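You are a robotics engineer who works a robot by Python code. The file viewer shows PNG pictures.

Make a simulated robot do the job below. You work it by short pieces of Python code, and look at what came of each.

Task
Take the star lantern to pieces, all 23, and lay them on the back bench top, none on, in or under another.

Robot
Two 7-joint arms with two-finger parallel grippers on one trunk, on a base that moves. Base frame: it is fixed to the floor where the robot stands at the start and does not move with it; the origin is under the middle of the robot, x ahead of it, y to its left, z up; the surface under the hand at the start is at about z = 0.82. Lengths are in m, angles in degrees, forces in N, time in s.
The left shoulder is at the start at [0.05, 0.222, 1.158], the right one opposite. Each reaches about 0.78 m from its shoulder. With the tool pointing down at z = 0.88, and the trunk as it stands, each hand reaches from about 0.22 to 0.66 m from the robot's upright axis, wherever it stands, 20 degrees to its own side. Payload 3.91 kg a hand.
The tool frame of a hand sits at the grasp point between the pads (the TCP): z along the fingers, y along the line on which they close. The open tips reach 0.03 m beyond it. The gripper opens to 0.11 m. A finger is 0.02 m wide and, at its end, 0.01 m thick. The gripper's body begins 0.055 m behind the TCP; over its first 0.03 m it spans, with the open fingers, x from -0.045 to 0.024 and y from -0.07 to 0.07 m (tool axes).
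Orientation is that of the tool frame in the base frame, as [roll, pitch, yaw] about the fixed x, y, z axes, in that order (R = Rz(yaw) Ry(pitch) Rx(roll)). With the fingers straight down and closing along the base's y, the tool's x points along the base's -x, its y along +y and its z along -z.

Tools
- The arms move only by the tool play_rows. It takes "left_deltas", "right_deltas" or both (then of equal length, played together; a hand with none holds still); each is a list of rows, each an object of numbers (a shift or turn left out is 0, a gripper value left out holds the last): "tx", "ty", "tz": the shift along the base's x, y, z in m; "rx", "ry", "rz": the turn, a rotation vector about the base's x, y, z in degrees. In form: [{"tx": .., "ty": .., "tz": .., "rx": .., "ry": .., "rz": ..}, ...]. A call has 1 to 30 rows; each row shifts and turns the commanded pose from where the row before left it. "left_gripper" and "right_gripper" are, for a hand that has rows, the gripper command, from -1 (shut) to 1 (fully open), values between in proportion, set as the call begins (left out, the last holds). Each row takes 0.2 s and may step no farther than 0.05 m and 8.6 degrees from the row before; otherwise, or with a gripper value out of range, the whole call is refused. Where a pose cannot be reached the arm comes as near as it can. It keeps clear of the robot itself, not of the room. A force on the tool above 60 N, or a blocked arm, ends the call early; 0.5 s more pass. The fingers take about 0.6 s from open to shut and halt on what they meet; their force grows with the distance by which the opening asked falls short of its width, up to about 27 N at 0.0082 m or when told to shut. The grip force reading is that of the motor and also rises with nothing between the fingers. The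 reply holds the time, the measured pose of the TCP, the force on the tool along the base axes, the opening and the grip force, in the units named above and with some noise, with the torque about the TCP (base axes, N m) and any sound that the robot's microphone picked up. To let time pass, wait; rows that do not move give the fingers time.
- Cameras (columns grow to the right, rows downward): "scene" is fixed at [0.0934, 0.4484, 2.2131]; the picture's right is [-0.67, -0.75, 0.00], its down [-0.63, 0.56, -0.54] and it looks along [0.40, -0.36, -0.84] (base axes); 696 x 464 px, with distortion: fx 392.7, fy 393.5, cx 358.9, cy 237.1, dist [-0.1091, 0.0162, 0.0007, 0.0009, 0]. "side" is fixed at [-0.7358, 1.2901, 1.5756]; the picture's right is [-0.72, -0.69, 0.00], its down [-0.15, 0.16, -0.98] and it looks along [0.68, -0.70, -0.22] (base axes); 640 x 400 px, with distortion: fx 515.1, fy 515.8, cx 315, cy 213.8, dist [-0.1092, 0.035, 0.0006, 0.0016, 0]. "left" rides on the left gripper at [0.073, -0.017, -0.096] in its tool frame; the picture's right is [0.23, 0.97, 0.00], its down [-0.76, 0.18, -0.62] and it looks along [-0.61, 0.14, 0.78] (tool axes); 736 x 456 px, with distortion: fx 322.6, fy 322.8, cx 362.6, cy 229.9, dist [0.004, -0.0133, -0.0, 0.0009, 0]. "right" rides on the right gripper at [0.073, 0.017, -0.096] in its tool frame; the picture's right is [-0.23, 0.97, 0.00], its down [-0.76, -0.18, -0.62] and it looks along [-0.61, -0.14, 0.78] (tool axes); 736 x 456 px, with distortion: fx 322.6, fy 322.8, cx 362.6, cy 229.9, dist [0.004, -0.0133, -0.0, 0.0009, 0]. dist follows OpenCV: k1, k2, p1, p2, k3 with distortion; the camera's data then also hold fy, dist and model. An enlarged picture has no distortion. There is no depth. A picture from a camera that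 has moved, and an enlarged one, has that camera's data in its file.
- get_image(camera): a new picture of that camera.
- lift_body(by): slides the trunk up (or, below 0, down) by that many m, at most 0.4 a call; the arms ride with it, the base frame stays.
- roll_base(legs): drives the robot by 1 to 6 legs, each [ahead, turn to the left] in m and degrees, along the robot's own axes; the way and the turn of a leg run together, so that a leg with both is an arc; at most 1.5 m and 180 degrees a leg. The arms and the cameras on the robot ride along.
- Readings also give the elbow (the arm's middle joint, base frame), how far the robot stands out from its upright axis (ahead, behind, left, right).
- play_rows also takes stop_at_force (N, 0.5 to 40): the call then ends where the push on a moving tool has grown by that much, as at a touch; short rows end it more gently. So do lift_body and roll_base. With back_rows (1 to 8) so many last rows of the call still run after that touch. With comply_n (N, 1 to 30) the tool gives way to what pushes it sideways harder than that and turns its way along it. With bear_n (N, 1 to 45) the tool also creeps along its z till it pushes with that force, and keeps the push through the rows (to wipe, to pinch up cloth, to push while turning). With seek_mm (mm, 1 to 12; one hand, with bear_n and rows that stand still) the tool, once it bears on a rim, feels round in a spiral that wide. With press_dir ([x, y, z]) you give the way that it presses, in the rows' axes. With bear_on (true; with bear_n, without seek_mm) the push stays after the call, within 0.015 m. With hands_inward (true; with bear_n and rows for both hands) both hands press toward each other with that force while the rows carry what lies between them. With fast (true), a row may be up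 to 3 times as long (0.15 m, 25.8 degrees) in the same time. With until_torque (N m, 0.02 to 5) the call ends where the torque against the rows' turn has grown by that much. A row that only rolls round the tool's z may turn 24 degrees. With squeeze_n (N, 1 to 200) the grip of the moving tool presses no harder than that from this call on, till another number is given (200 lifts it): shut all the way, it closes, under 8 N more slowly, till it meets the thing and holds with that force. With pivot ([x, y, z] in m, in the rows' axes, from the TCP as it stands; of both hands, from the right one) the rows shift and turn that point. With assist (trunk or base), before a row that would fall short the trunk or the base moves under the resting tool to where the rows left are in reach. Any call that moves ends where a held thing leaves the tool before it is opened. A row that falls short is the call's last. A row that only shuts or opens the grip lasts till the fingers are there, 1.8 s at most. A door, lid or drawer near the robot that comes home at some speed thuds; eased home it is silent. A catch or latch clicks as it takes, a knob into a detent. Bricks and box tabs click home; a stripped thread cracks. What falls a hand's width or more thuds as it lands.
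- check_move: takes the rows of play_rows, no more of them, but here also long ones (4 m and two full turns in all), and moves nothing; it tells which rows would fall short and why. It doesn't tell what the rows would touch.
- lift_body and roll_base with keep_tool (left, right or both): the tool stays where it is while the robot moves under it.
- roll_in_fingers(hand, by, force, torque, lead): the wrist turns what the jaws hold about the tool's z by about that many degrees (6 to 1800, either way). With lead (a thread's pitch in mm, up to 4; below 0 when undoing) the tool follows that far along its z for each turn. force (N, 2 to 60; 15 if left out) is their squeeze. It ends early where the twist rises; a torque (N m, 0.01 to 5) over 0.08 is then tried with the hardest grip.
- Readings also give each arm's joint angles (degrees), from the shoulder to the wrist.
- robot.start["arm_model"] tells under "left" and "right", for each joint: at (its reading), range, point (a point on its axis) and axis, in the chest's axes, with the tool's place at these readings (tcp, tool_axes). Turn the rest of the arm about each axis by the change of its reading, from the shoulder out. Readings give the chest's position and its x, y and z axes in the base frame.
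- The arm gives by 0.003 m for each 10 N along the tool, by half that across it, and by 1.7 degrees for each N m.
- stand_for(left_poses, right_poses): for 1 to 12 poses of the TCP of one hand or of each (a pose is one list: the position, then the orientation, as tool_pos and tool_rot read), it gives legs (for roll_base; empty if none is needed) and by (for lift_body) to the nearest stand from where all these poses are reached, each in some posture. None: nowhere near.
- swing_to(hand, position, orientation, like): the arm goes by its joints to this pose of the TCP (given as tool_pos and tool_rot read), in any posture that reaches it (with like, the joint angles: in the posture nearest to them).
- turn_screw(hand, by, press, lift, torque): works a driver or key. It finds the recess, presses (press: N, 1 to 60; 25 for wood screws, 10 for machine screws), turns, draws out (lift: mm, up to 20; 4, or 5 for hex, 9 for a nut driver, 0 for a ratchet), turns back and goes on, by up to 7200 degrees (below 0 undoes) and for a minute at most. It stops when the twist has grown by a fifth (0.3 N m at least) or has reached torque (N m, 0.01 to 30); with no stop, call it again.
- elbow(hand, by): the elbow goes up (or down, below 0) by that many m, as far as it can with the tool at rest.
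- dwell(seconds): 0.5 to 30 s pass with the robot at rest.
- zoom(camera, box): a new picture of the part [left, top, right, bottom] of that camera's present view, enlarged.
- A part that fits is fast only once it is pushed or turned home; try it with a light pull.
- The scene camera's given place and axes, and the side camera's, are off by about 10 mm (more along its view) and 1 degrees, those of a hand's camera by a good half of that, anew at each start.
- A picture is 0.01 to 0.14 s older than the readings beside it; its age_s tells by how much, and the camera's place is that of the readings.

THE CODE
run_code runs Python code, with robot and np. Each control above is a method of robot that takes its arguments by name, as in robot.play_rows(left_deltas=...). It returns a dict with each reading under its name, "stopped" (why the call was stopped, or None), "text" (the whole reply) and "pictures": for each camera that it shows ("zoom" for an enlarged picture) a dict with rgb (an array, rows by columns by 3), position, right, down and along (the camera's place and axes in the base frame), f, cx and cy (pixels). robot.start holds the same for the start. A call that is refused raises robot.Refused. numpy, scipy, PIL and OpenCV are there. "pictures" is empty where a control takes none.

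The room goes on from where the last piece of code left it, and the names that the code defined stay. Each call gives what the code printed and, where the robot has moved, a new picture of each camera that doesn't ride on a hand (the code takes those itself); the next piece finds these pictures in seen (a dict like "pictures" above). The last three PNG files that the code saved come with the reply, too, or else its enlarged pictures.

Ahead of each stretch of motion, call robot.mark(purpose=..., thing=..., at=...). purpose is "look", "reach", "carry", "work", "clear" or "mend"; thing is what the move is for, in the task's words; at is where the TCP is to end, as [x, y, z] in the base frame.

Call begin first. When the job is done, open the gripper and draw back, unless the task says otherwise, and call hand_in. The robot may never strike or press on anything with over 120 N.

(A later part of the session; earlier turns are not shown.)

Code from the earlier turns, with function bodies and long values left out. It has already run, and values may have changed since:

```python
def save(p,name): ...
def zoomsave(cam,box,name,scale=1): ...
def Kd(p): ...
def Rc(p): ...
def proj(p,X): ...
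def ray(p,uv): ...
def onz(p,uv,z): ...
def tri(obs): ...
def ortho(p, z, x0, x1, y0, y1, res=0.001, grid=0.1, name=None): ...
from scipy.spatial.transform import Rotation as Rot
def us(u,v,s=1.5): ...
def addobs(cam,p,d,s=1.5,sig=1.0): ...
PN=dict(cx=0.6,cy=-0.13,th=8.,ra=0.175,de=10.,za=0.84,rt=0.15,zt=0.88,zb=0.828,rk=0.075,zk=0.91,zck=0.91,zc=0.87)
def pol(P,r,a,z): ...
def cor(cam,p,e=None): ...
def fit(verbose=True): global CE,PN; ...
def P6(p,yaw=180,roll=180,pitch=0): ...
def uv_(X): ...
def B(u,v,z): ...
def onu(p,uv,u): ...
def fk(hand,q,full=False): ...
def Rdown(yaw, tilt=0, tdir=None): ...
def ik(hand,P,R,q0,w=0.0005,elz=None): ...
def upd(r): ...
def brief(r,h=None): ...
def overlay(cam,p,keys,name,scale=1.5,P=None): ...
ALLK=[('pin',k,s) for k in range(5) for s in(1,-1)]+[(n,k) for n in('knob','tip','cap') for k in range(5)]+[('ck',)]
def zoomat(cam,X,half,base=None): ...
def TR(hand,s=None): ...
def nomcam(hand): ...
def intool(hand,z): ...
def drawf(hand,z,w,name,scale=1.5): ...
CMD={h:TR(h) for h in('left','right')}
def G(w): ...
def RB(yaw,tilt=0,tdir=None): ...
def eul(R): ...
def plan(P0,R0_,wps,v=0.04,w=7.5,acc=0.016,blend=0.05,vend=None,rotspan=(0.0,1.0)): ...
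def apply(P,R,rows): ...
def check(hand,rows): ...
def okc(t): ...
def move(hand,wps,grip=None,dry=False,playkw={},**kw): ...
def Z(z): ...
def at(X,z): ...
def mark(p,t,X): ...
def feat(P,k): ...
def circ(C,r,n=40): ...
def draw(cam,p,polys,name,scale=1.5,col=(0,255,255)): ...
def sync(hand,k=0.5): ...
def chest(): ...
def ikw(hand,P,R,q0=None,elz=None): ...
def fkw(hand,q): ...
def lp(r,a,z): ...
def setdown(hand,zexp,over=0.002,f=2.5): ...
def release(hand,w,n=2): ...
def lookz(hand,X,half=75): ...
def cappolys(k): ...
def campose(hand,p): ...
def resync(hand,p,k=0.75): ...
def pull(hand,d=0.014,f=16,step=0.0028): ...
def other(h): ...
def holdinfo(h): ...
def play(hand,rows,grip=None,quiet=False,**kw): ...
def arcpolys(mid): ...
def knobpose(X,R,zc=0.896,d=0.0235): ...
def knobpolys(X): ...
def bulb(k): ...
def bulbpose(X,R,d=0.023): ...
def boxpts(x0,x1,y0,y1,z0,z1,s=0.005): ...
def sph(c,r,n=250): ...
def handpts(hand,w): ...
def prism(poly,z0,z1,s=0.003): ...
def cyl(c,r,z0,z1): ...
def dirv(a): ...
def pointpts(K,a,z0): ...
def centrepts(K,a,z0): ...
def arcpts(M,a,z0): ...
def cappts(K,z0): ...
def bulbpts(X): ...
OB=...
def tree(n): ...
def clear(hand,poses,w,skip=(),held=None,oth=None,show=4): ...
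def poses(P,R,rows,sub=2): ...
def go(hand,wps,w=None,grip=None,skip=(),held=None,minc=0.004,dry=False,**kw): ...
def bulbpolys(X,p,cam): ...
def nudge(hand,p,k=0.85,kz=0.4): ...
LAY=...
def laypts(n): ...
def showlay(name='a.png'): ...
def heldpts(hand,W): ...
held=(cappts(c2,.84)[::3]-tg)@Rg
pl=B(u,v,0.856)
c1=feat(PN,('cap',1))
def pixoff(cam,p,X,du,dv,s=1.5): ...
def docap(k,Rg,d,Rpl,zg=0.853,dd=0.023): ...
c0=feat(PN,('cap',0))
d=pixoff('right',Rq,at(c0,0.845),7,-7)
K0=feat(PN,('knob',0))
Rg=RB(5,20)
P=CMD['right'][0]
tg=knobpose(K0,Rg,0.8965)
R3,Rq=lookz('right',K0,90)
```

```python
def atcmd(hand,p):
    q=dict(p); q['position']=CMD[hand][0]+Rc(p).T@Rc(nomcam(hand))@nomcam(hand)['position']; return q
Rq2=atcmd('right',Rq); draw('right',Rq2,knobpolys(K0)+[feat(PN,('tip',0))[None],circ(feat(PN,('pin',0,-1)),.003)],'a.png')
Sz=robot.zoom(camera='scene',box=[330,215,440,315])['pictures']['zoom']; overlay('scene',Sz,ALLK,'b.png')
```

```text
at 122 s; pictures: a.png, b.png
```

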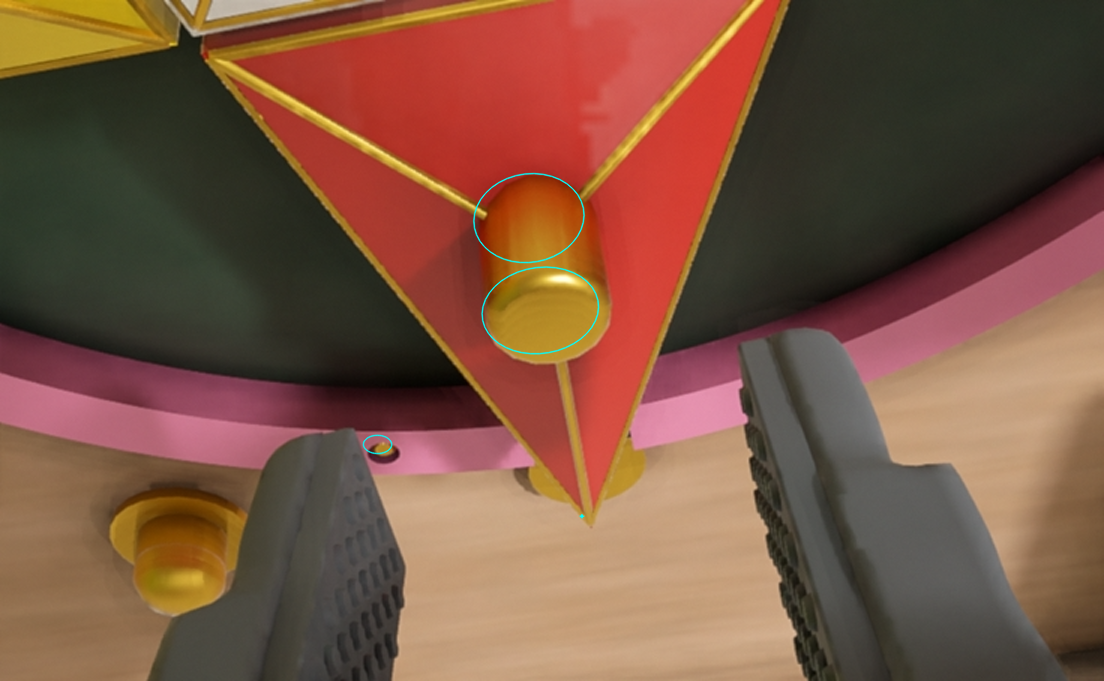

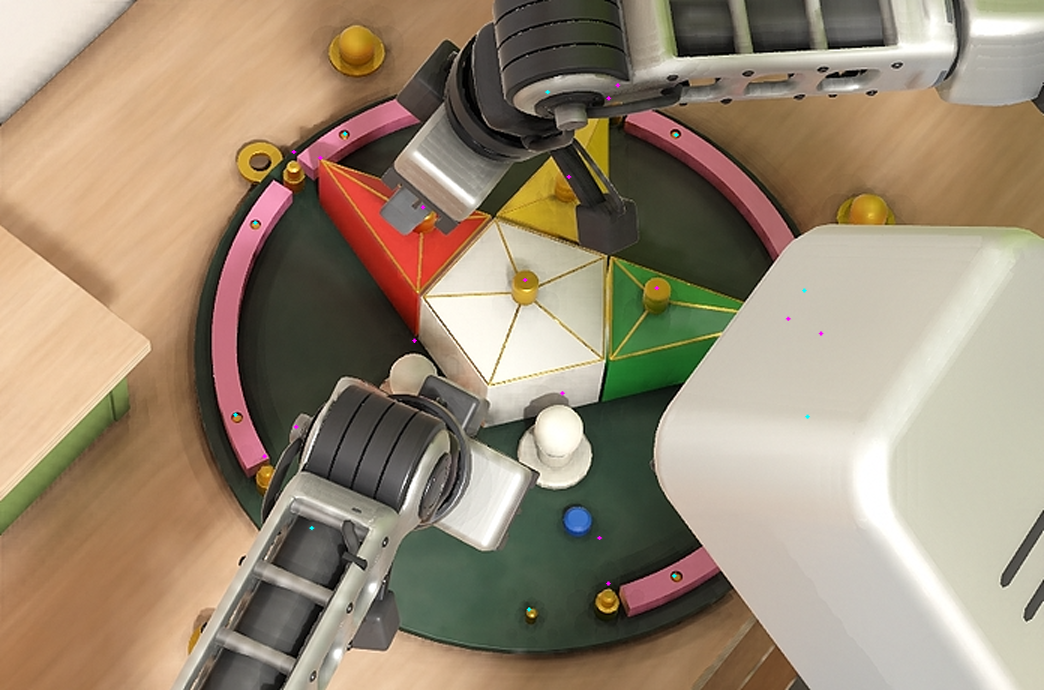

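```python
def doshade(n,K,a0,Rg,d,lift=0.10,fmax=18,shape=None):
    shape=shape or pointpts
    tg=knobpose(K+d,Rg,0.8965)
    r=go('right',[(tg,Rg)],v=0.02,acc=0.01,minc=0.001)
    r=play('right',[{}],grip=-1,squeeze_n=23); h=r.get('heard')
    mark('work','star lantern '+NMS[n],tg+Z(0.06))
    r=pull('right',d=0.0112,f=fmax); holdinfo('left')
    assert not r['stopped'] and abs(r['right_force'][2])<3 and 0.011<r['right_grip_width']<0.017
    carryshade(n,K,a0,Rg,d,tg,lift,shape)
def carryshade(n,K,a0,Rg,d,tg,lift,shape):
    OB.pop(n,None); held=(shape(K+d,a0,.828)[::5]-tg)@Rg
    t_,u,v,a=LAY[n]; Rpl=Rot.from_rotvec([0,0,np.radians(a-a0)]).as_matrix()@Rg; pl=knobpose(B(u,v,0),Rpl,0.8965-0.008)
    mark('carry','star lantern '+NMS[n],pl)
    P=CMD['right'][0]; k={'point0':0,'point1':1,'point2':2,'centre':5}[n]
    r=go('right',[at(P,tg[2]+lift),at(pl,tg[2]+lift-0.01),(pl+Z(0.010),Rpl)],blend=[lift-0.058,0.05],v=0.04,acc=0.011,held=held,skip=('bulb%d'%k,'socket%d'%k),rotspan=dict(a=lift-0.02,b=0.03),minc=-1)
    r=setdown('right',pl[2]); OB[n]=laypts(n)
    mark('clear','star lantern '+NMS[n],CMD['right'][0]+Z(0.04))
    r=release('right',0.036,1)
NMS={'point0':'red point','point1':'yellow point','point2':'green point','centre':'centre shade'}
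# dry run of the carry
def drycarry(n,K,a0,Rg,lift,shape=pointpts):
    tg=knobpose(K,Rg,0.8965); held=(shape(K,a0,.828)[::5]-tg)@Rg
    t_,u,v,a=LAY[n]; Rpl=Rot.from_rotvec([0,0,np.radians(a-a0)]).as_matrix()@Rg; pl=knobpose(B(u,v,0),Rpl,0.8885); k={'point0':0,'point1':1,'point2':2,'centre':5}[n]
    rows=plan(tg+Z(0.011),Rg,[at(tg,tg[2]+lift),at(pl,tg[2]+lift-0.01),(pl+Z(0.010),Rpl)],blend=[lift-0.058,0.05],v=0.04,acc=0.011,rotspan=dict(a=lift-0.02,b=0.03))
    ps=[p for p in poses(tg+Z(0.011),Rg,rows,3) if p[0][2]>tg[2]+0.056 or np.linalg.norm((p[0]-tg)[:2])>0.001]
    c=clear('right',ps,0.014,skip=(n,),held=held,show=5)
    d0=tg+Z(0.011)-CMD['right'][0]; rv=np.degrees(Rot.from_matrix(Rg@CMD['right'][1].T).as_rotvec())
    t=check('right',[dict(tx=d0[0],ty=d0[1],tz=d0[2],rx=rv[0],ry=rv[1],rz=rv[2])]+rows); print(len(rows),t); return c>0.005 and okc(t)
assert drycarry('point0',K0,0,Rg,0.11)
d=pixoff('right',Rq2,at(K0,0.9),7,0)
doshade('point0',K0,0,Rg,d,lift=0.11)
K1=feat(PN,('knob',1)); Rg=RB(-40,12); P=CMD['right'][0]; tg=knobpose(K1,Rg,0.8965)
mark('reach','star lantern yellow point',tg)
r=go('right',[at(P,0.975),at(tg,0.985),(tg+Z(0.035),Rg)],blend=[0.05,0.04],rotspan=dict(a=0.025,b=0.005),minc=0.002,v=0.045)
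R3,Rq=lookz('right',K1,90); Rq2=atcmd('right',Rq); draw('right',Rq2,knobpolys(K1),'a.png'); print(campose('right',R3)[0]-CMD['right'][0]); holdinfo('left')
```

```text
clearance: [('held', 'point1', 10, 0), ('held', 'centre', 10, 0), ('held', 'bench', 10, 48), ('held', 'bulb0', 25, 0), ('held', 'bulb1', 39, 0)]
19 every row is in reach
  offset mm [0.1 0.9 0. ]
  clearance: [('fing', 'point0', 7, 8), ('fing', 'centre', 19, 8), ('fing', 'bulb0', 20, 8), ('fing', 'point1', 24, 8)]
right t 123.4 uv [ 0.6346 -0.2246  0.9178] err [ 1.6  2.6 -0.8] 0.36 F [-0.5, 0.2, 0.4] w 0.0401 gf 0.2 q [  69.   46.  -74.   96. -118.   78. -136.] chz 1.1633 []
right t 124.7 uv [ 0.6336 -0.2266  0.9192] err [ 0.5 -0.1  0.8] 0.37 F [0.4, -1.5, 2.1] w 0.0137 gf 22.0 q [  69.   46.  -74.   96. -118.   78. -136.] chz 1.1633 []
right t 125.8 uv [ 0.6323 -0.2264  0.928 ] err [-0.8 -0.1 -1.6] 0.4 F [0.3, 0.2, -0.2] w 0.0138 gf 20.7 q [  70.   46.  -73.   97. -117.   79. -137.] chz 1.1633 ['heard: pop']
   holder left [-5.5, 7.6, 32.2] [ 0.538 -0.129  0.86 ]
  clearance: [('held', 'centre', 2, 3), ('held', 'point1', 2, 3), ('held', 'bench', 10, 38), ('held', 'post0', 14, 0)]
right t 129.9 uv [ 0.6118 -0.6339  0.9208] err [0.3 0.2 0.2] 0.14 F [-0.5, 0.0, 0.3] w 0.0138 gf 21.1 q [  69.   62.  -66.   48. -111.   70. -148.] chz 1.1633 []
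right t 131.5 uv [ 0.6138 -0.6369  0.9112] err [ 2.6 -2.4  0.1] 0.11 F [0.0, 1.5, -0.3] w 0.0138 gf 20.9 q [  68.   61.  -66.   46. -111.   69. -148.] chz 1.1633 ['stopped in row 4 (right hand): the force on the tool changed by as much as was asked; the commanded pose now l']
right t 132.8 uv [ 0.6125 -0.6354  0.91  ] err [ 0.5 -0.5 -1.2] 0.39 F [0.0, 0.0, 0.1] w 0.0356 gf 0.0 q [  68.   61.  -66.   46. -111.   69. -148.] chz 1.1633 []
  clearance: [('fing', 'point0', 7, 0), ('fing', 'point1', 23, 26), ('fing', 'centre', 43, 26), ('fing', 'bulb1', 52, 26)]
right t 136.2 uv [ 0.5856 -0.294   0.9513] err [-0.   0.4 -3.2] 0.32 F [0.0, 0.6, 0.8] w 0.0356 gf 0.0 q [  69.   52.  -68.  101. -113.   96.  -97.] chz 1.1633 []
[ 0.00060805 -0.00099409 -0.00277784]
   holder left [-6.4, 7.7, 32.5] [ 0.538 -0.129  0.859]
at 136 s; pictures: scene, side, a.png
```

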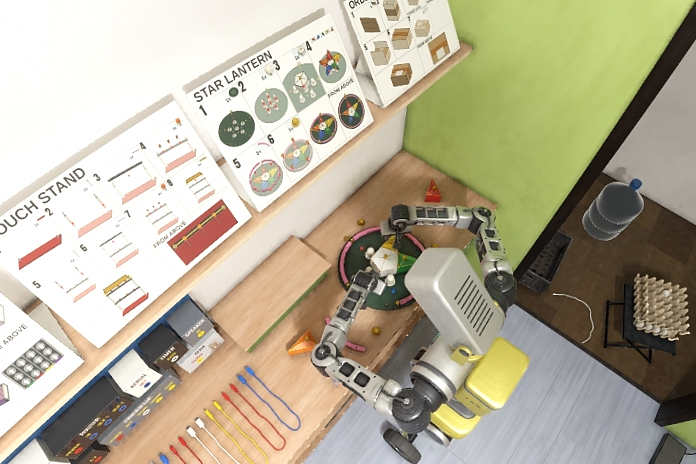

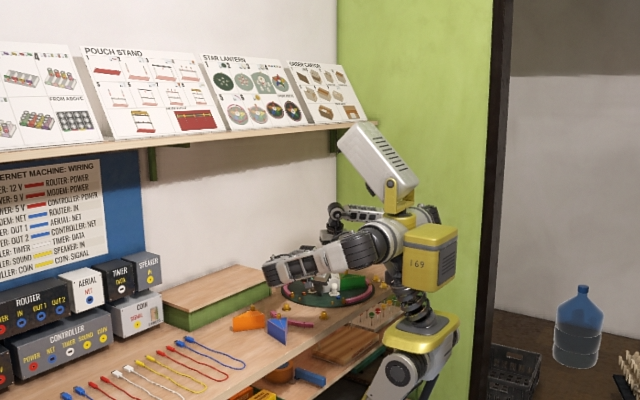

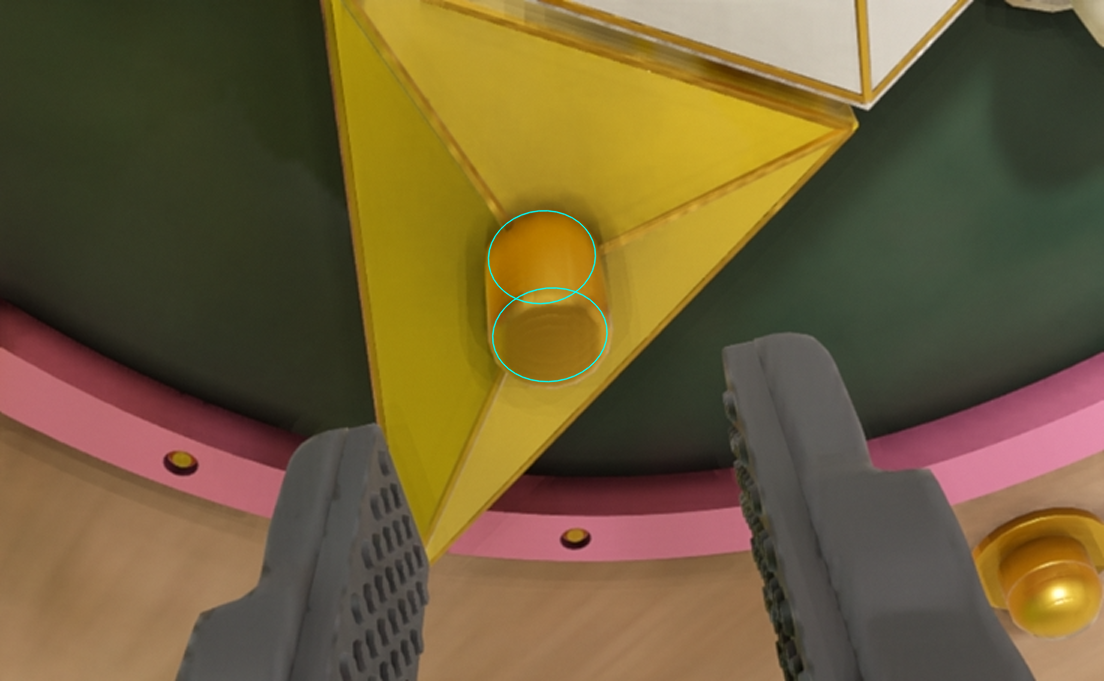

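```python
LAY.update({'point1':('point',.518,-.675,-82),'point2':('point',.418,-.66,-110)})
assert drycarry('point1',K1,-72,Rg,0.085)
K2=feat(PN,('knob',2)); assert drycarry('point2',K2,-144,RB(-62),0.085)
doshade('point1',K1,-72,Rg,np.zeros(3),lift=0.085)
Rg=RB(-62); P=CMD['right'][0]; tg=knobpose(K2,Rg,0.8965)
mark('reach','star lantern green point',tg)
r=go('right',[at(P,0.975),at(tg,0.985),(tg+Z(0.035),Rg)],blend=[0.05,0.04],rotspan=dict(a=0.025,b=0.005),minc=0.002,v=0.045)
R3,Rq=lookz('right',K2,90); Rq2=atcmd('right',Rq); draw('right',Rq2,knobpolys(K2),'a.png'); print(campose('right',R3)[0]-CMD['right'][0]); holdinfo('left')
```

```text
clearance: [('held', 'bench', 10, 42), ('held', 'point2', 12, 0), ('held', 'centre', 12, 0), ('held', 'point0', 26, 33), ('held', 'bulb1', 26, 0)]
17 every row is in reach
  clearance: [('held', 'centre', 4, 0), ('held', 'point1', 5, 0), ('held', 'bench', 10, 43), ('held', 'bulb2', 21, 0), ('held', 'post2', 35, 0)]
17 right hand would fall short: row 15, 16, 17, 18 (row 15: joint 7 at its end (1 is at the shoulder); short by 0.008 m and 1.0 degrees; another posture of the arm reaches the last pose; with assist the robot looks for a place from which the rows are in reach)
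Traceback (most recent call last):
  File "code50", line 4, in <module>
    K2=feat(PN,('knob',2)); assert drycarry('point2',K2,-144,RB(-62),0.085)
                                   ~~~~~~~~^^^^^^^^^^^^^^^^^^^^^^^^^^^^^^^^
AssertionError
at 136 s; pictures: scene, side
```

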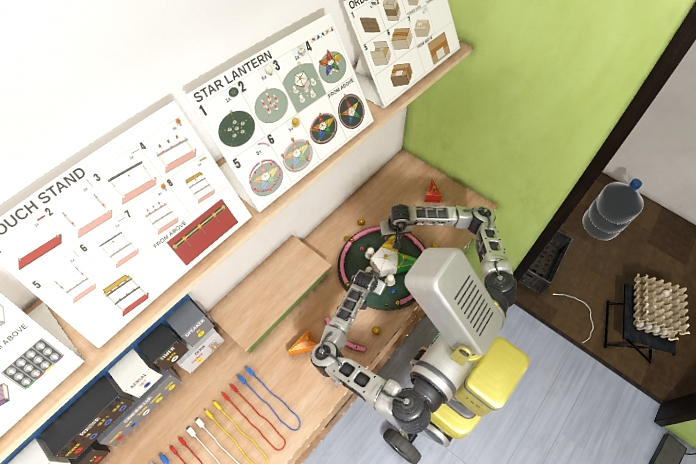

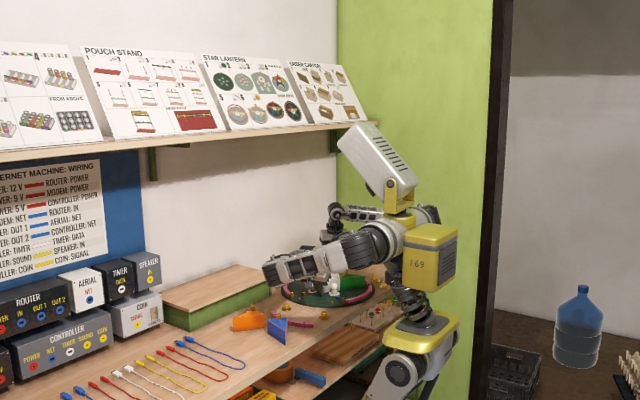

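```python
drycarry('point2',K2,-144,RB(-80),0.085)
clear('right',[(knobpose(K2,RB(-80))+Z(z),RB(-80)) for z in(0,.02,.04,.06,.08)],0.036,skip=('point2','centre','point1','bulb2','bulb5'))
doshade('point1',K1,-72,Rg,np.zeros(3),lift=0.085)
```

```text
clearance: [('held', 'centre', 4, 0), ('held', 'point1', 5, 0), ('held', 'bench', 10, 43), ('held', 'bulb2', 21, 0), ('held', 'post2', 35, 0)]
17 every row is in reach
  clearance: [('fing', 'socket2', 45, 0), ('body', 'other', 49, 0), ('fing', 'bulb1', 51, 0), ('fing', 'socket5', 56, 0)]
  clearance: [('fing', 'point1', 8, 8), ('fing', 'centre', 10, 8), ('fing', 'bulb1', 21, 8), ('fing', 'point2', 33, 8)]
right t 137.4 uv [ 0.586  -0.2957  0.9199] err [ 0.6 -1.2  0.4] 0.25 F [1.1, -0.4, 0.0] w 0.0356 gf 0.1 q [  66.   52.  -69.  100. -116.   92.  -97.] chz 1.1633 []
right t 138.4 uv [ 0.5856 -0.2962  0.9193] err [ 0.1 -1.4 -0.3] 0.24 F [-2.4, 1.2, 1.1] w 0.0135 gf 21.6 q [  66.   52.  -69.   99. -116.   92.  -97.] chz 1.1633 []
right t 139.7 uv [ 0.586  -0.2951  0.93  ] err [ 0.3 -0.3 -0.8] 0.36 F [0.1, -0.3, 0.2] w 0.0135 gf 21.3 q [  67.   52.  -69.  100. -115.   94.  -97.] chz 1.1633 ['heard: pop']
   holder left [-4.9, 7.2, 32.2] [ 0.538 -0.129  0.859]
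  clearance: [('held', 'point2', 1, 1), ('held', 'centre', 1, 1), ('held', 'bench', 10, 34), ('held', 'post1', 14, 2)]
right t 143.5 uv [ 0.5153 -0.6715  0.9193] err [ 0.5 -0.1 -2.2] 0.23 F [0.2, -0.8, -0.7] w 0.0135 gf 21.6 q [  60.   76.  -62.   57. -101.   75. -151.] chz 1.1633 []
right t 145.2 uv [ 0.5137 -0.6703  0.9113] err [-1.4  0.8  0.1] 0.22 F [-0.5, 0.5, 0.5] w 0.0135 gf 21.3 q [  59.   76.  -62.   56. -101.   74. -151.] chz 1.1633 ['stopped in row 4 (right hand): the force on the tool changed by as much as was asked; the commanded pose now l']
right t 145.7 uv [ 0.5133 -0.6707  0.9112] err [-1.4  0.2 -0. ] 0.16 F [-1.3, -0.7, 0.9] w 0.036 gf 0.0 q [  59.   76.  -62.   57. -101.   74. -151.] chz 1.1633 []
at 146 s; pictures: scene, side
```

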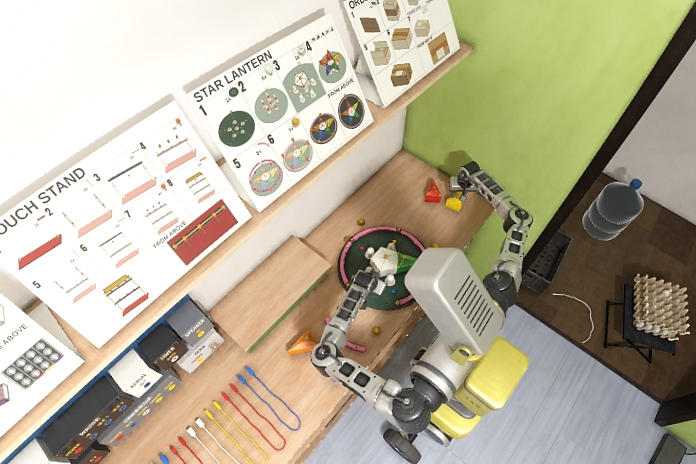

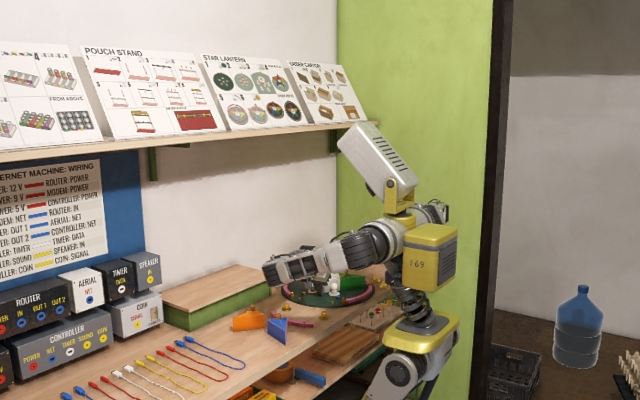

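```python
Rg=RB(-78); P=CMD['right'][0]; tg=knobpose(K2,Rg,0.8965)
mark('reach','star lantern green point',tg)
r=go('right',[at(P,0.975),at(tg,0.985),(tg+Z(0.035),Rg)],blend=[0.05,0.04],rotspan=dict(a=0.025,b=0.005),minc=0.002,v=0.045)
R3,Rq=lookz('right',K2,90); Rq2=atcmd('right',Rq); draw('right',Rq2,knobpolys(K2),'a.png'); print(campose('right',R3)[0]-CMD['right'][0]); holdinfo('left')
drycarry('point2',K2,-144,Rg,0.085)
```

```text
clearance: [('fing', 'point1', 8, 0), ('fing', 'point2', 24, 28), ('fing', 'point0', 39, 0), ('fing', 'centre', 43, 28)]
right t 149.0 uv [ 0.5041 -0.2685  0.9549] err [-2.8  1.8 -0.1] 0.42 F [0.4, 0.0, 0.3] w 0.036 gf 0.0 q [  65.   58.  -63.  114. -100.  100.  -52.] chz 1.1603 []
[-0.00218553  0.00018033 -0.00141531]
   holder left [-5.6, 6.5, 31.5] [ 0.538 -0.129  0.859]
  clearance: [('held', 'centre', 4, 0), ('held', 'bench', 10, 43), ('held', 'bulb2', 21, 0), ('held', 'point1', 23, 35), ('held', 'post2', 35, 0)]
17 every row is in reach
at 149 s; pictures: scene, side, a.png
```

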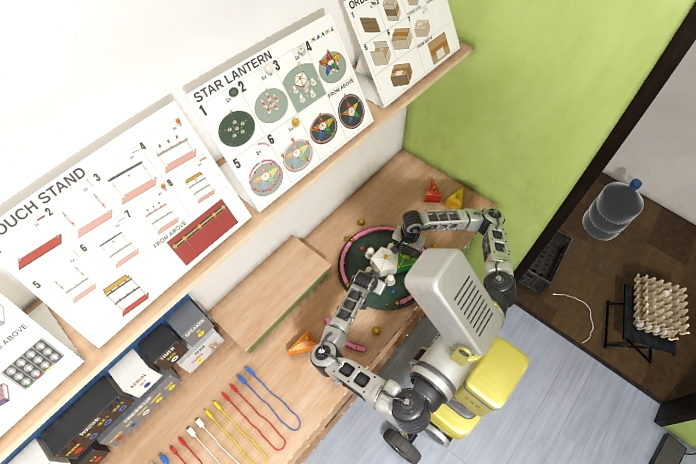

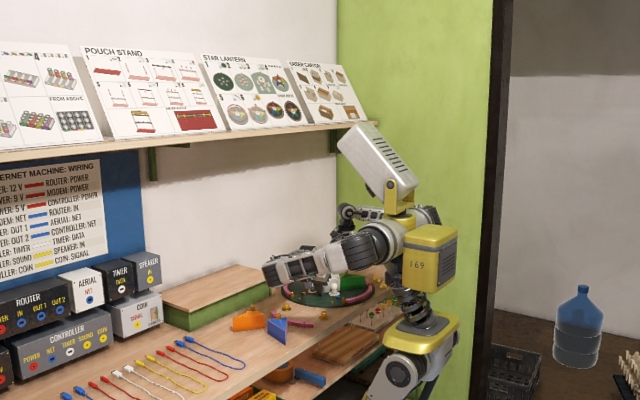

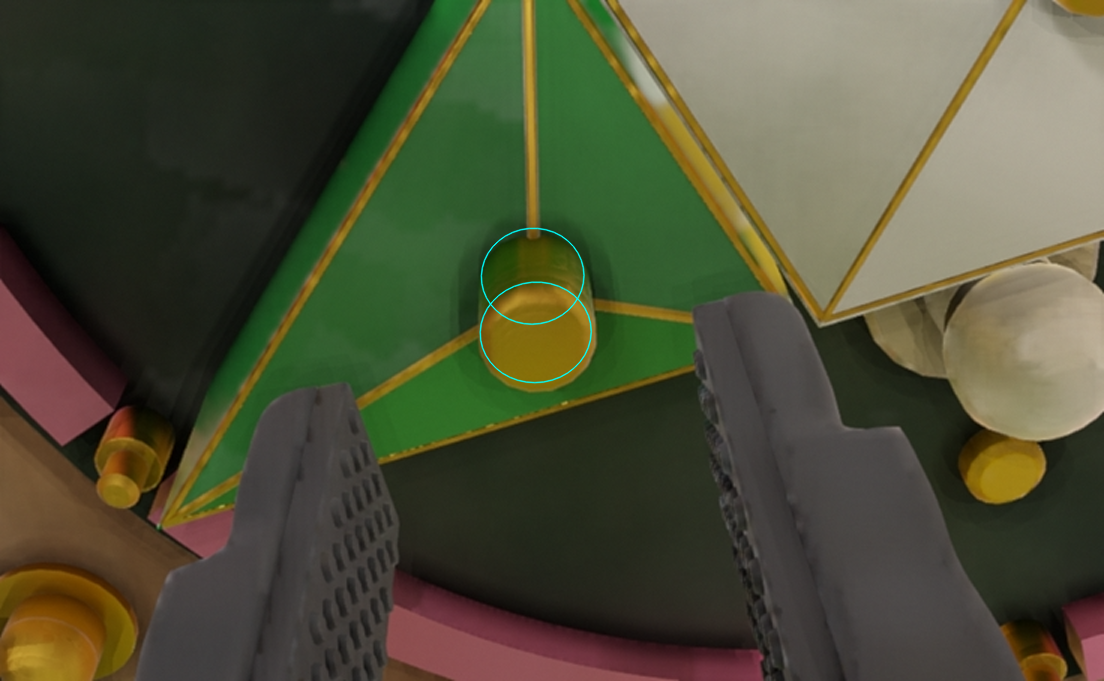

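```python
doshade('point2',K2,-144,Rg,np.zeros(3),lift=0.085)
K5=pol(PN,0,0,0.9033); Rg=RB(-30); P=CMD['right'][0]; tg=knobpose(K5,Rg,0.8965)
clear('right',[(tg+Z(z),Rg) for z in(0,.02,.04,.06,.08)],0.036,skip=('centre','bulb5'))
mark('reach','star lantern centre shade',tg)
r=go('right',[at(P,0.975),at(tg,0.985),(tg+Z(0.035),Rg)],blend=[0.05,0.04],rotspan=dict(a=0.025,b=0.005),minc=0.002,v=0.045)
R3,Rq=lookz('right',K5,90); Rq2=atcmd('right',Rq); draw('right',Rq2,knobpolys(K5),'a.png'); print(campose('right',R3)[0]-CMD['right'][0]); holdinfo('left')
drycarry('centre',K5,0,Rg,0.09,centrepts)
```

```text
clearance: [('fing', 'centre', 10, 8), ('fing', 'point2', 10, 8), ('fing', 'bulb2', 21, 8), ('fing', 'bulb5', 40, 8)]
right t 150.3 uv [ 0.5068 -0.271   0.9192] err [ 0.3 -0.2 -0.8] 0.51 F [-0.2, 0.0, -1.0] w 0.036 gf 0.0 q [  61.   58.  -65.  112. -103.   95.  -53.] chz 1.1603 []
right t 151.3 uv [ 0.505  -0.2719  0.919 ] err [-1.5 -1.3 -0.8] 0.24 F [-2.4, -2.1, 1.1] w 0.014 gf 21.0 q [  61.   58.  -65.  112. -103.   96.  -53.] chz 1.1603 []
right t 152.6 uv [ 0.507  -0.2707  0.9316] err [0.3 0.2 0.6] 0.08 F [-0.7, -0.6, 0.4] w 0.0138 gf 20.9 q [  63.   58.  -64.  112. -102.   97.  -52.] chz 1.1603 ['heard: pop']
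   holder left [-5.1, 7.3, 31.9] [ 0.538 -0.129  0.859]
  clearance: [('held', 'centre', 1, 0), ('held', 'bench', 10, 34), ('held', 'post2', 15, 2), ('held', 'arc1', 16, 0)]
right t 156.4 uv [ 0.4181 -0.6623  0.9218] err [ 0.4 -2.3 -0.2] 0.42 F [0.1, 0.2, -0.8] w 0.0138 gf 20.8 q [  51.   91.  -62.   68.  -85.   80. -160.] chz 1.1603 []
right t 157.9 uv [ 0.4182 -0.6604  0.9122] err [ 0.1  0.2 -0. ] 0.32 F [0.0, -0.6, 1.0] w 0.0138 gf 20.6 q [  50.   90.  -63.   67.  -85.   78. -160.] chz 1.1603 ['stopped in row 4 (right hand): the force on the tool changed by as much as was asked; the commanded pose now l']
right t 158.6 uv [ 0.4186 -0.6609  0.9119] err [ 0.6 -0.2 -0.3] 0.32 F [-0.2, -0.9, 0.6] w 0.0356 gf 0.1 q [  50.   90.  -63.   67.  -85.   79. -160.] chz 1.1603 []
  clearance: [('body', 'other', 32, 0), ('fing', 'bulb2', 40, 0), ('fing', 'bulb4', 40, 0), ('fing', 'bulb1', 44, 0)]
  clearance: [('fing', 'point2', 10, 0), ('fing', 'centre', 24, 30), ('fing', 'point1', 37, 0), ('body', 'other', 46, 30)]
right t 161.9 uv [ 0.5683 -0.2279  0.9543] err [ 2.  -0.4 -0.7] 0.36 F [0.4, -0.4, -1.1] w 0.0356 gf 0.0 q [  72.   45.  -69.   98. -102.  100. -101.] chz 1.1602 []
[ 8.34869968e-04  6.27957597e-05 -2.12176917e-03]
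   holder left [-5.4, 6.5, 32.2] [ 0.538 -0.129  0.859]
  clearance: [('held', 'bench', 10, 39), ('held', 'bulb1', 28, 0), ('held', 'bulb3', 28, 0), ('held', 'bulb0', 28, 0), ('held', 'bulb4', 28, 0)]
16 every row is in reach
at 162 s; pictures: scene, side, a.png
```

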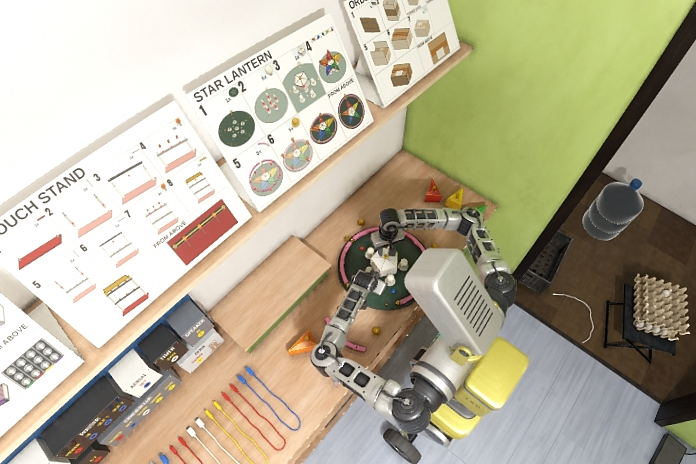

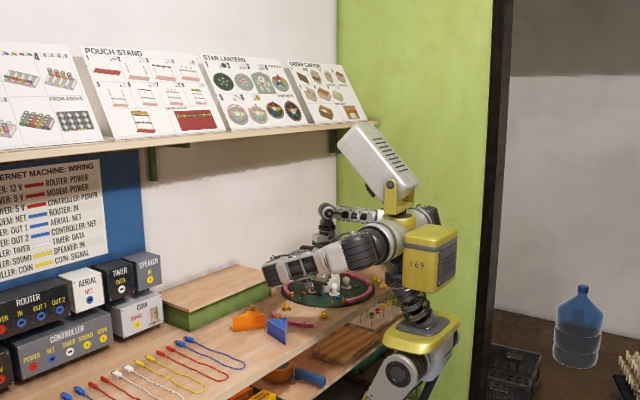

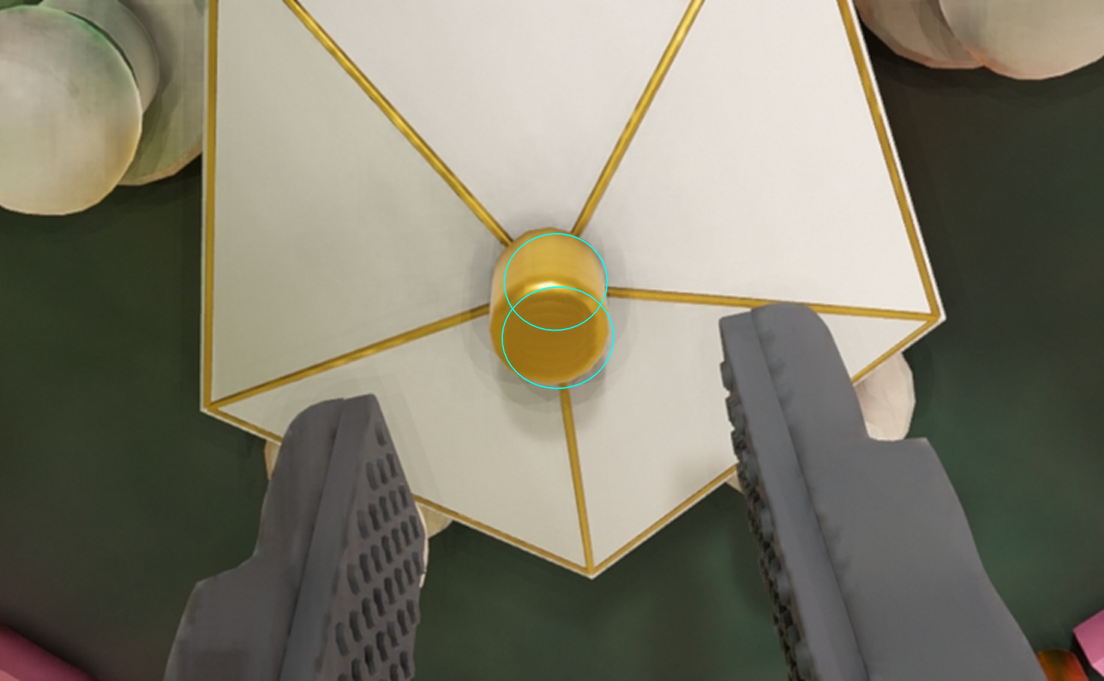

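```python
d=pixoff('right',Rq2,at(K5,0.9),-6,-2)
doshade('centre',K5,0,Rg,d,lift=0.09,shape=centrepts,fmax=22)
LAY.update({'arc4':('arc',.613,-.553,-78),'arc1':('arc',.62,-.506,-78),'arc0':('arc',.626,-.459,-78)})
ARC={'arc4':(36,-54),'arc1':(-108,-198),'arc0':(-36,-126)}
for n,(mid,yw) in ARC.items():
    tg=lp(PN['ra'],mid,0.8608); Rg=RB(yw); t_,u,v,a=LAY[n]; Rpl=RB(yw+a-mid); pl=B(u,v,0.8528)
    print(n); clear('right',[(tg+Z(z),Rg) for z in(0,.03,.06)],0.034,skip=(n,),show=4); clear('right',[(pl+Z(z),Rpl) for z in(0,.03,.06)],0.03,skip=(n,),show=4)
    for PP,RR in((tg,Rg),(pl,Rpl)):
        q,e,el=ikw('right',PP,RR,[70,40,-70,60,-100,85,-150-yw*0.9],elz=1.08); print('   ',np.round(q),round(e,4))
```

```text
offset mm [-0.7 -0.5  0. ]
  clearance: [('fing', 'centre', 10, 8), ('fing', 'bulb5', 21, 8), ('body', 'other', 33, 8), ('fing', 'bulb2', 39, 8)]
right t 163.1 uv [ 0.5668 -0.2286  0.9188] err [ 1.3 -0.9 -1.2] 0.25 F [-0.1, -0.9, -0.6] w 0.0356 gf 0.1 q [  68.   45.  -70.   97. -104.   96. -102.] chz 1.1602 []
right t 164.1 uv [ 0.5664 -0.2277  0.9192] err [ 0.4  0.1 -0.5] 0.09 F [0.5, -0.9, 0.8] w 0.0138 gf 20.9 q [  68.   45.  -70.   97. -104.   96. -102.] chz 1.1602 []
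right t 165.4 uv [ 0.5643 -0.2285  0.9297] err [-1.7 -1.  -1.1] 0.26 F [-0.8, 0.3, -0.5] w 0.0138 gf 21.2 q [  69.   45.  -70.   98. -103.   97. -101.] chz 1.1602 ['heard: pop']
   holder left [-5.4, 7.2, 32.6] [ 0.538 -0.129  0.859]
  clearance: [('held', 'bench', 10, 32), ('held', 'bulb2', 13, 3), ('held', 'bulb1', 13, 1), ('held', 'bulb3', 14, 2)]
right t 168.9 uv [ 0.4409 -0.5356  0.9215] err [ 1.  -0.4 -0.5] 0.22 F [-0.5, -0.5, -0.5] w 0.0138 gf 21.3 q [  62.   93.  -72.   96.  -90.   80. -148.] chz 1.1581 []
right t 170.5 uv [ 0.4391 -0.5369  0.9107] err [-0.9 -1.9 -0.1] 0.09 F [-0.9, -0.2, 1.0] w 0.0138 gf 21.1 q [  61.   92.  -73.   95.  -90.   78. -148.] chz 1.1581 ['stopped in row 4 (right hand): the force on the tool changed by as much as was asked; the commanded pose now l']
right t 171.1 uv [ 0.4403 -0.5341  0.9112] err [0.2 1.6 0.5] 0.13 F [-0.5, 0.6, -0.5] w 0.0361 gf 0.1 q [  61.   93.  -73.   96.  -90.   78. -147.] chz 1.1581 []
arc4
  clearance: [('fing', 'bench', 3, 0), ('body', 'riser', 29, 0), ('body', 'other', 50, 0)]
  clearance: [('fing', 'bench', 3, 0), ('fing', 'point0', 14, 0), ('body', 'point0', 21, 0)]
    [  74.    4.  -71.   33. -113.   85. -100.] 0.0
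    [  66.   47.  -58.   32. -110.   84.  -32.] 0.0
arc1
  clearance: [('fing', 'bench', 3, 0), ('fing', 'cap1', 26, 0)]
  clearance: [('fing', 'bench', 3, 0), ('body', 'point0', 47, 0), ('fing', 'point0', 59, 0)]
    [  47.   68.  -57.   99. -106.   85.   45.] 0.0
    [  65.   50.  -65.   46. -105.   83.  -20.] 0.0
arc0
  clearance: [('fing', 'bench', 3, 0), ('fing', 'cap0', 26, 0)]
  clearance: [('fing', 'bench', 3, 0), ('fing', 'arc1', 28, 0), ('fing', 'post1', 29, 0), ('body', 'post1', 56, 0)]
    [  72.   24.  -66.   34. -112.   85.  -48.] 0.0
    [  66.   50.  -68.   55. -104.   83.  -10.] 0.0
at 171 s; pictures: scene, side
```

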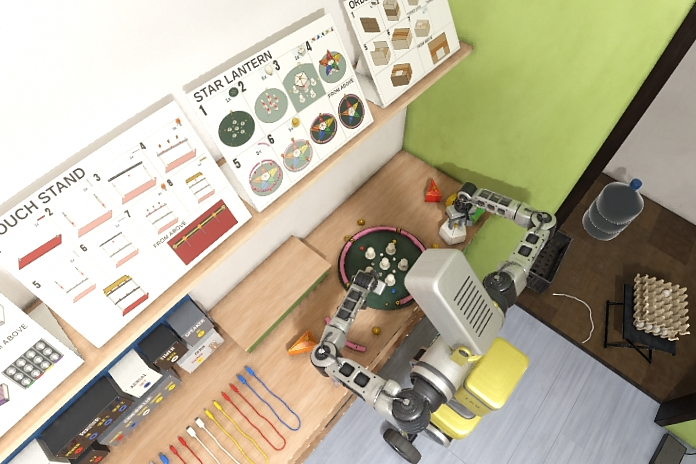

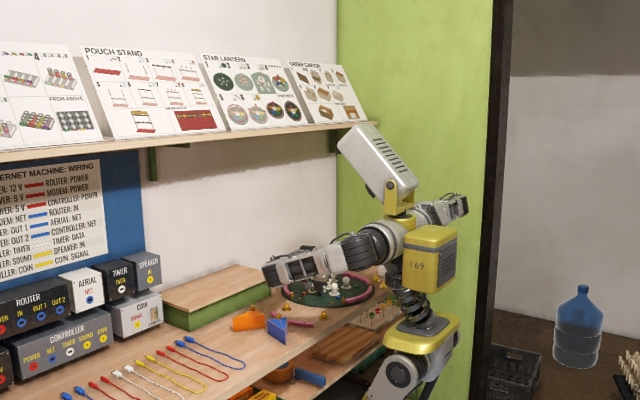

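```python
def arcreach(n,vias,w=0.036):
    mid,yw=ARC[n]; tg=lp(PN['ra'],mid,0.8608); Rg=RB(yw); P=CMD['right'][0]
    mark('reach','star lantern arc',tg)
    r=go('right',vias+[(tg+Z(0.04),Rg)],grip=G(w),w=w,blend=[0.045]*(len(vias)-1)+[0.04],rotspan=dict(a=0.025,b=0.005),minc=0.002,v=0.045)
    R3,Rq=lookz('right',at(tg,0.84),130); Rq2=atcmd('right',Rq); draw('right',Rq2,arcpolys(mid),'a.png'); print(campose('right',R3)[0]-CMD['right'][0]); holdinfo('left')
    return Rq2
P=CMD['right'][0]; tg=lp(PN['ra'],36,0.8608)
Rq2=arcreach('arc4',[at(P,0.975),B(0.66,-0.30,0.965),at(tg,0.955)])
```

```text
clearance: [('fing', 'centre', 9, 0), ('fing', 'arc4', 33, 34), ('fing', 'bench', 43, 34), ('body', 'other', 55, 34)]
right t 175.1 uv [ 0.7048 -0.127   0.9006] err [-0.5 -1.2 -0.2] 0.2 F [0.1, -0.1, -0.2] w 0.0361 gf 0.0 q [  78.    7.  -74.   39. -108.   90.  -97.] chz 1.1574 []
[-0.00027173 -0.00227304 -0.00068435]
   holder left [-4.6, 6.7, 31.9] [ 0.538 -0.129  0.859]
at 175 s; pictures: scene, side, a.png
```

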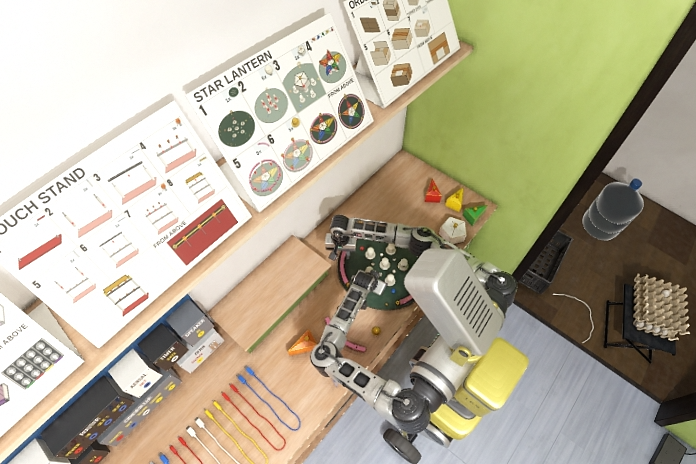

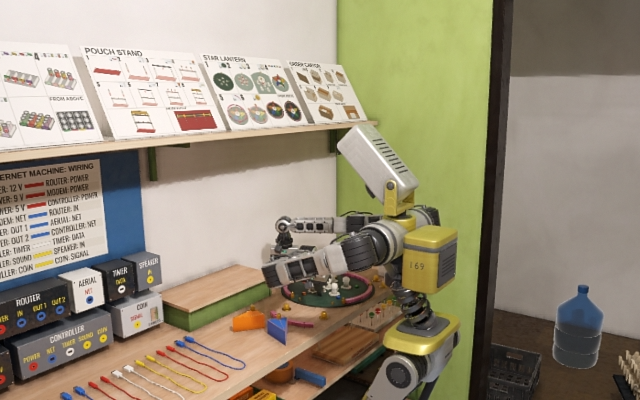

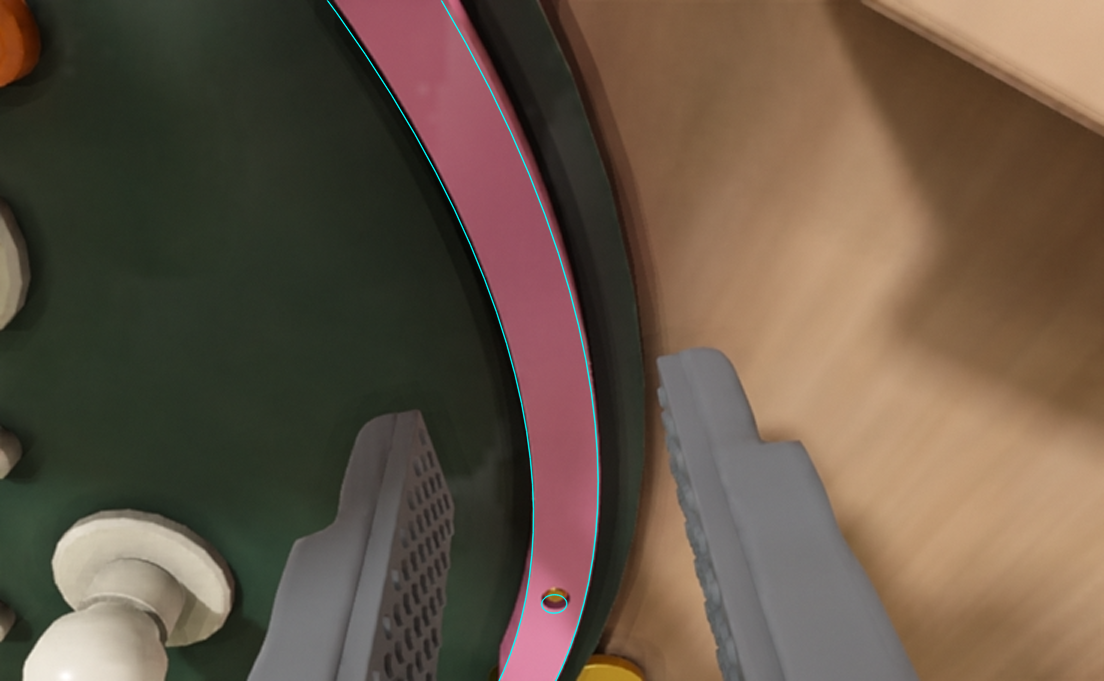

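```python
def doarc(n,d=np.zeros(3),lift=0.07,vias=[]):
    mid,yw=ARC[n]; tg=lp(PN['ra'],mid,0.8612)+d; Rg=RB(yw); t_,u,v,a=LAY[n]; Rpl=RB(yw+a-mid); pl=B(u,v,0.8532)
    held=(arcpts(tg,mid,.828)[::2]-tg)@Rg
    wps=[at(tg,tg[2]+lift)]+vias+[at(pl,tg[2]+lift-0.01),(pl+Z(0.01),Rpl)]; kw=dict(blend=[lift-0.033]+[0.1]*len(vias)+[0.03],v=0.04,acc=0.012,rotspan=dict(a=0.035,b=0.04))
    rows=plan(tg+Z(0.014),Rg,wps,**kw); assert len(rows)<=30
    c=clear('right',poses(tg+Z(0.014),Rg,rows,3),0.014,skip=(n,),held=held,show=5); assert c>0.003
    r=go('right',[(tg,Rg)],v=0.02,acc=0.01,minc=0.001)
    r=play('right',[{}],grip=-1,squeeze_n=22)
    mark('work','star lantern arc',tg+Z(0.014))
    r=pull('right',f=12); holdinfo('left')
    assert not r['stopped'] and abs(r['right_force'][2])<3 and 0.011<r['right_grip_width']<0.017
    OB.pop(n); mark('carry','star lantern arc',pl)
    r=go('right',wps,held=held,minc=0.002,**kw)
    r=setdown('right',pl[2]-0.0005); OB[n]=laypts(n)
    mark('clear','star lantern arc',CMD['right'][0]+Z(0.04))
    r=release('right',0.032,1)
doarc('arc4',d=0.0003*RB(-54)[:,1],vias=[B(0.68,-0.35,0.932)])
P=CMD['right'][0]; tg=lp(PN['ra'],-108,0.8608)
Rq2=arcreach('arc1',[at(P,0.935),at(tg,0.94)],w=0.032)
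Sz=zoomsave('scene',[370,160,510,270],'b.png',1.5)
```

```text
clearance: [('held', 'post4', 3, 3), ('held', 'post0', 3, 2), ('held', 'bench', 10, 66), ('fing', 'bench', 13, 66), ('held', 'arc0', 18, 0)]
  clearance: [('fing', 'bench', 3, 8), ('fing', 'arc4', 10, 8), ('body', 'riser', 29, 8), ('body', 'other', 50, 7)]
right t 176.3 uv [ 0.7041 -0.126   0.8624] err [-1.5 -0.5  1.2] 0.22 F [-0.2, 0.3, -0.2] w 0.0361 gf 0.0 q [  75.    5.  -75.   34. -109.   85.  -99.] chz 1.1574 []
right t 177.7 uv [ 0.7039 -0.1255  0.8629] err [-1.4  0.1  1.4] 0.32 F [0.8, -0.7, 0.7] w 0.014 gf 20.1 q [  75.    6.  -75.   35. -109.   85.  -98.] chz 1.1575 []
right t 179.2 uv [ 0.704  -0.1242  0.875 ] err [-1.2  1.4 -0.9] 0.34 F [-0.3, -0.1, 0.1] w 0.014 gf 20.0 q [  76.    6.  -75.   36. -109.   86.  -97.] chz 1.1575 []
   holder left [-4.1, 7.1, 31.2] [ 0.539 -0.129  0.859]
  clearance: [('held', 'post4', 3, 1), ('held', 'post0', 4, 1), ('held', 'bench', 10, 44), ('fing', 'bench', 13, 44)]
right t 184.0 uv [ 0.6167 -0.5531  0.8622] err [ 3.7  0.4 -1. ] 0.25 F [0.3, -0.1, 0.7] w 0.014 gf 19.7 q [  68.   48.  -62.   32. -107.   84.  -31.] chz 1.1598 []
right t 185.5 uv [ 0.6151 -0.5521  0.8532] err [ 1.1  1.1 -0. ] 0.18 F [-0.5, 0.4, 0.3] w 0.014 gf 20.4 q [  67.   48.  -62.   32. -107.   83.  -32.] chz 1.1598 ['stopped in row 4 (right hand): the force on the tool changed by as much as was asked; the commanded pose now l']
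right t 186.4 uv [ 0.6135 -0.5527  0.8542] err [-0.7  0.   1. ] 0.22 F [0.8, -0.6, -0.1] w 0.032 gf 0.0 q [  67.   48.  -62.   32. -107.   83.  -31.] chz 1.1598 []
  clearance: [('fing', 'bench', 3, 0), ('fing', 'arc4', 9, 0), ('fing', 'point0', 13, 1), ('body', 'point0', 21, 0)]
right t 188.8 uv [ 0.5128 -0.3915  0.9021] err [-0.5 -0.8  1.3] 0.32 F [0.5, 0.7, 0.1] w 0.032 gf 0.0 q [  54.   71.  -60.  102. -102.   88.   46.] chz 1.1598 []
[-0.00087634 -0.00107948 -0.00027079]
   holder left [-4.3, 7.0, 32.1] [ 0.539 -0.129  0.859]
at 189 s; pictures: scene, side, a.png, b.png
```

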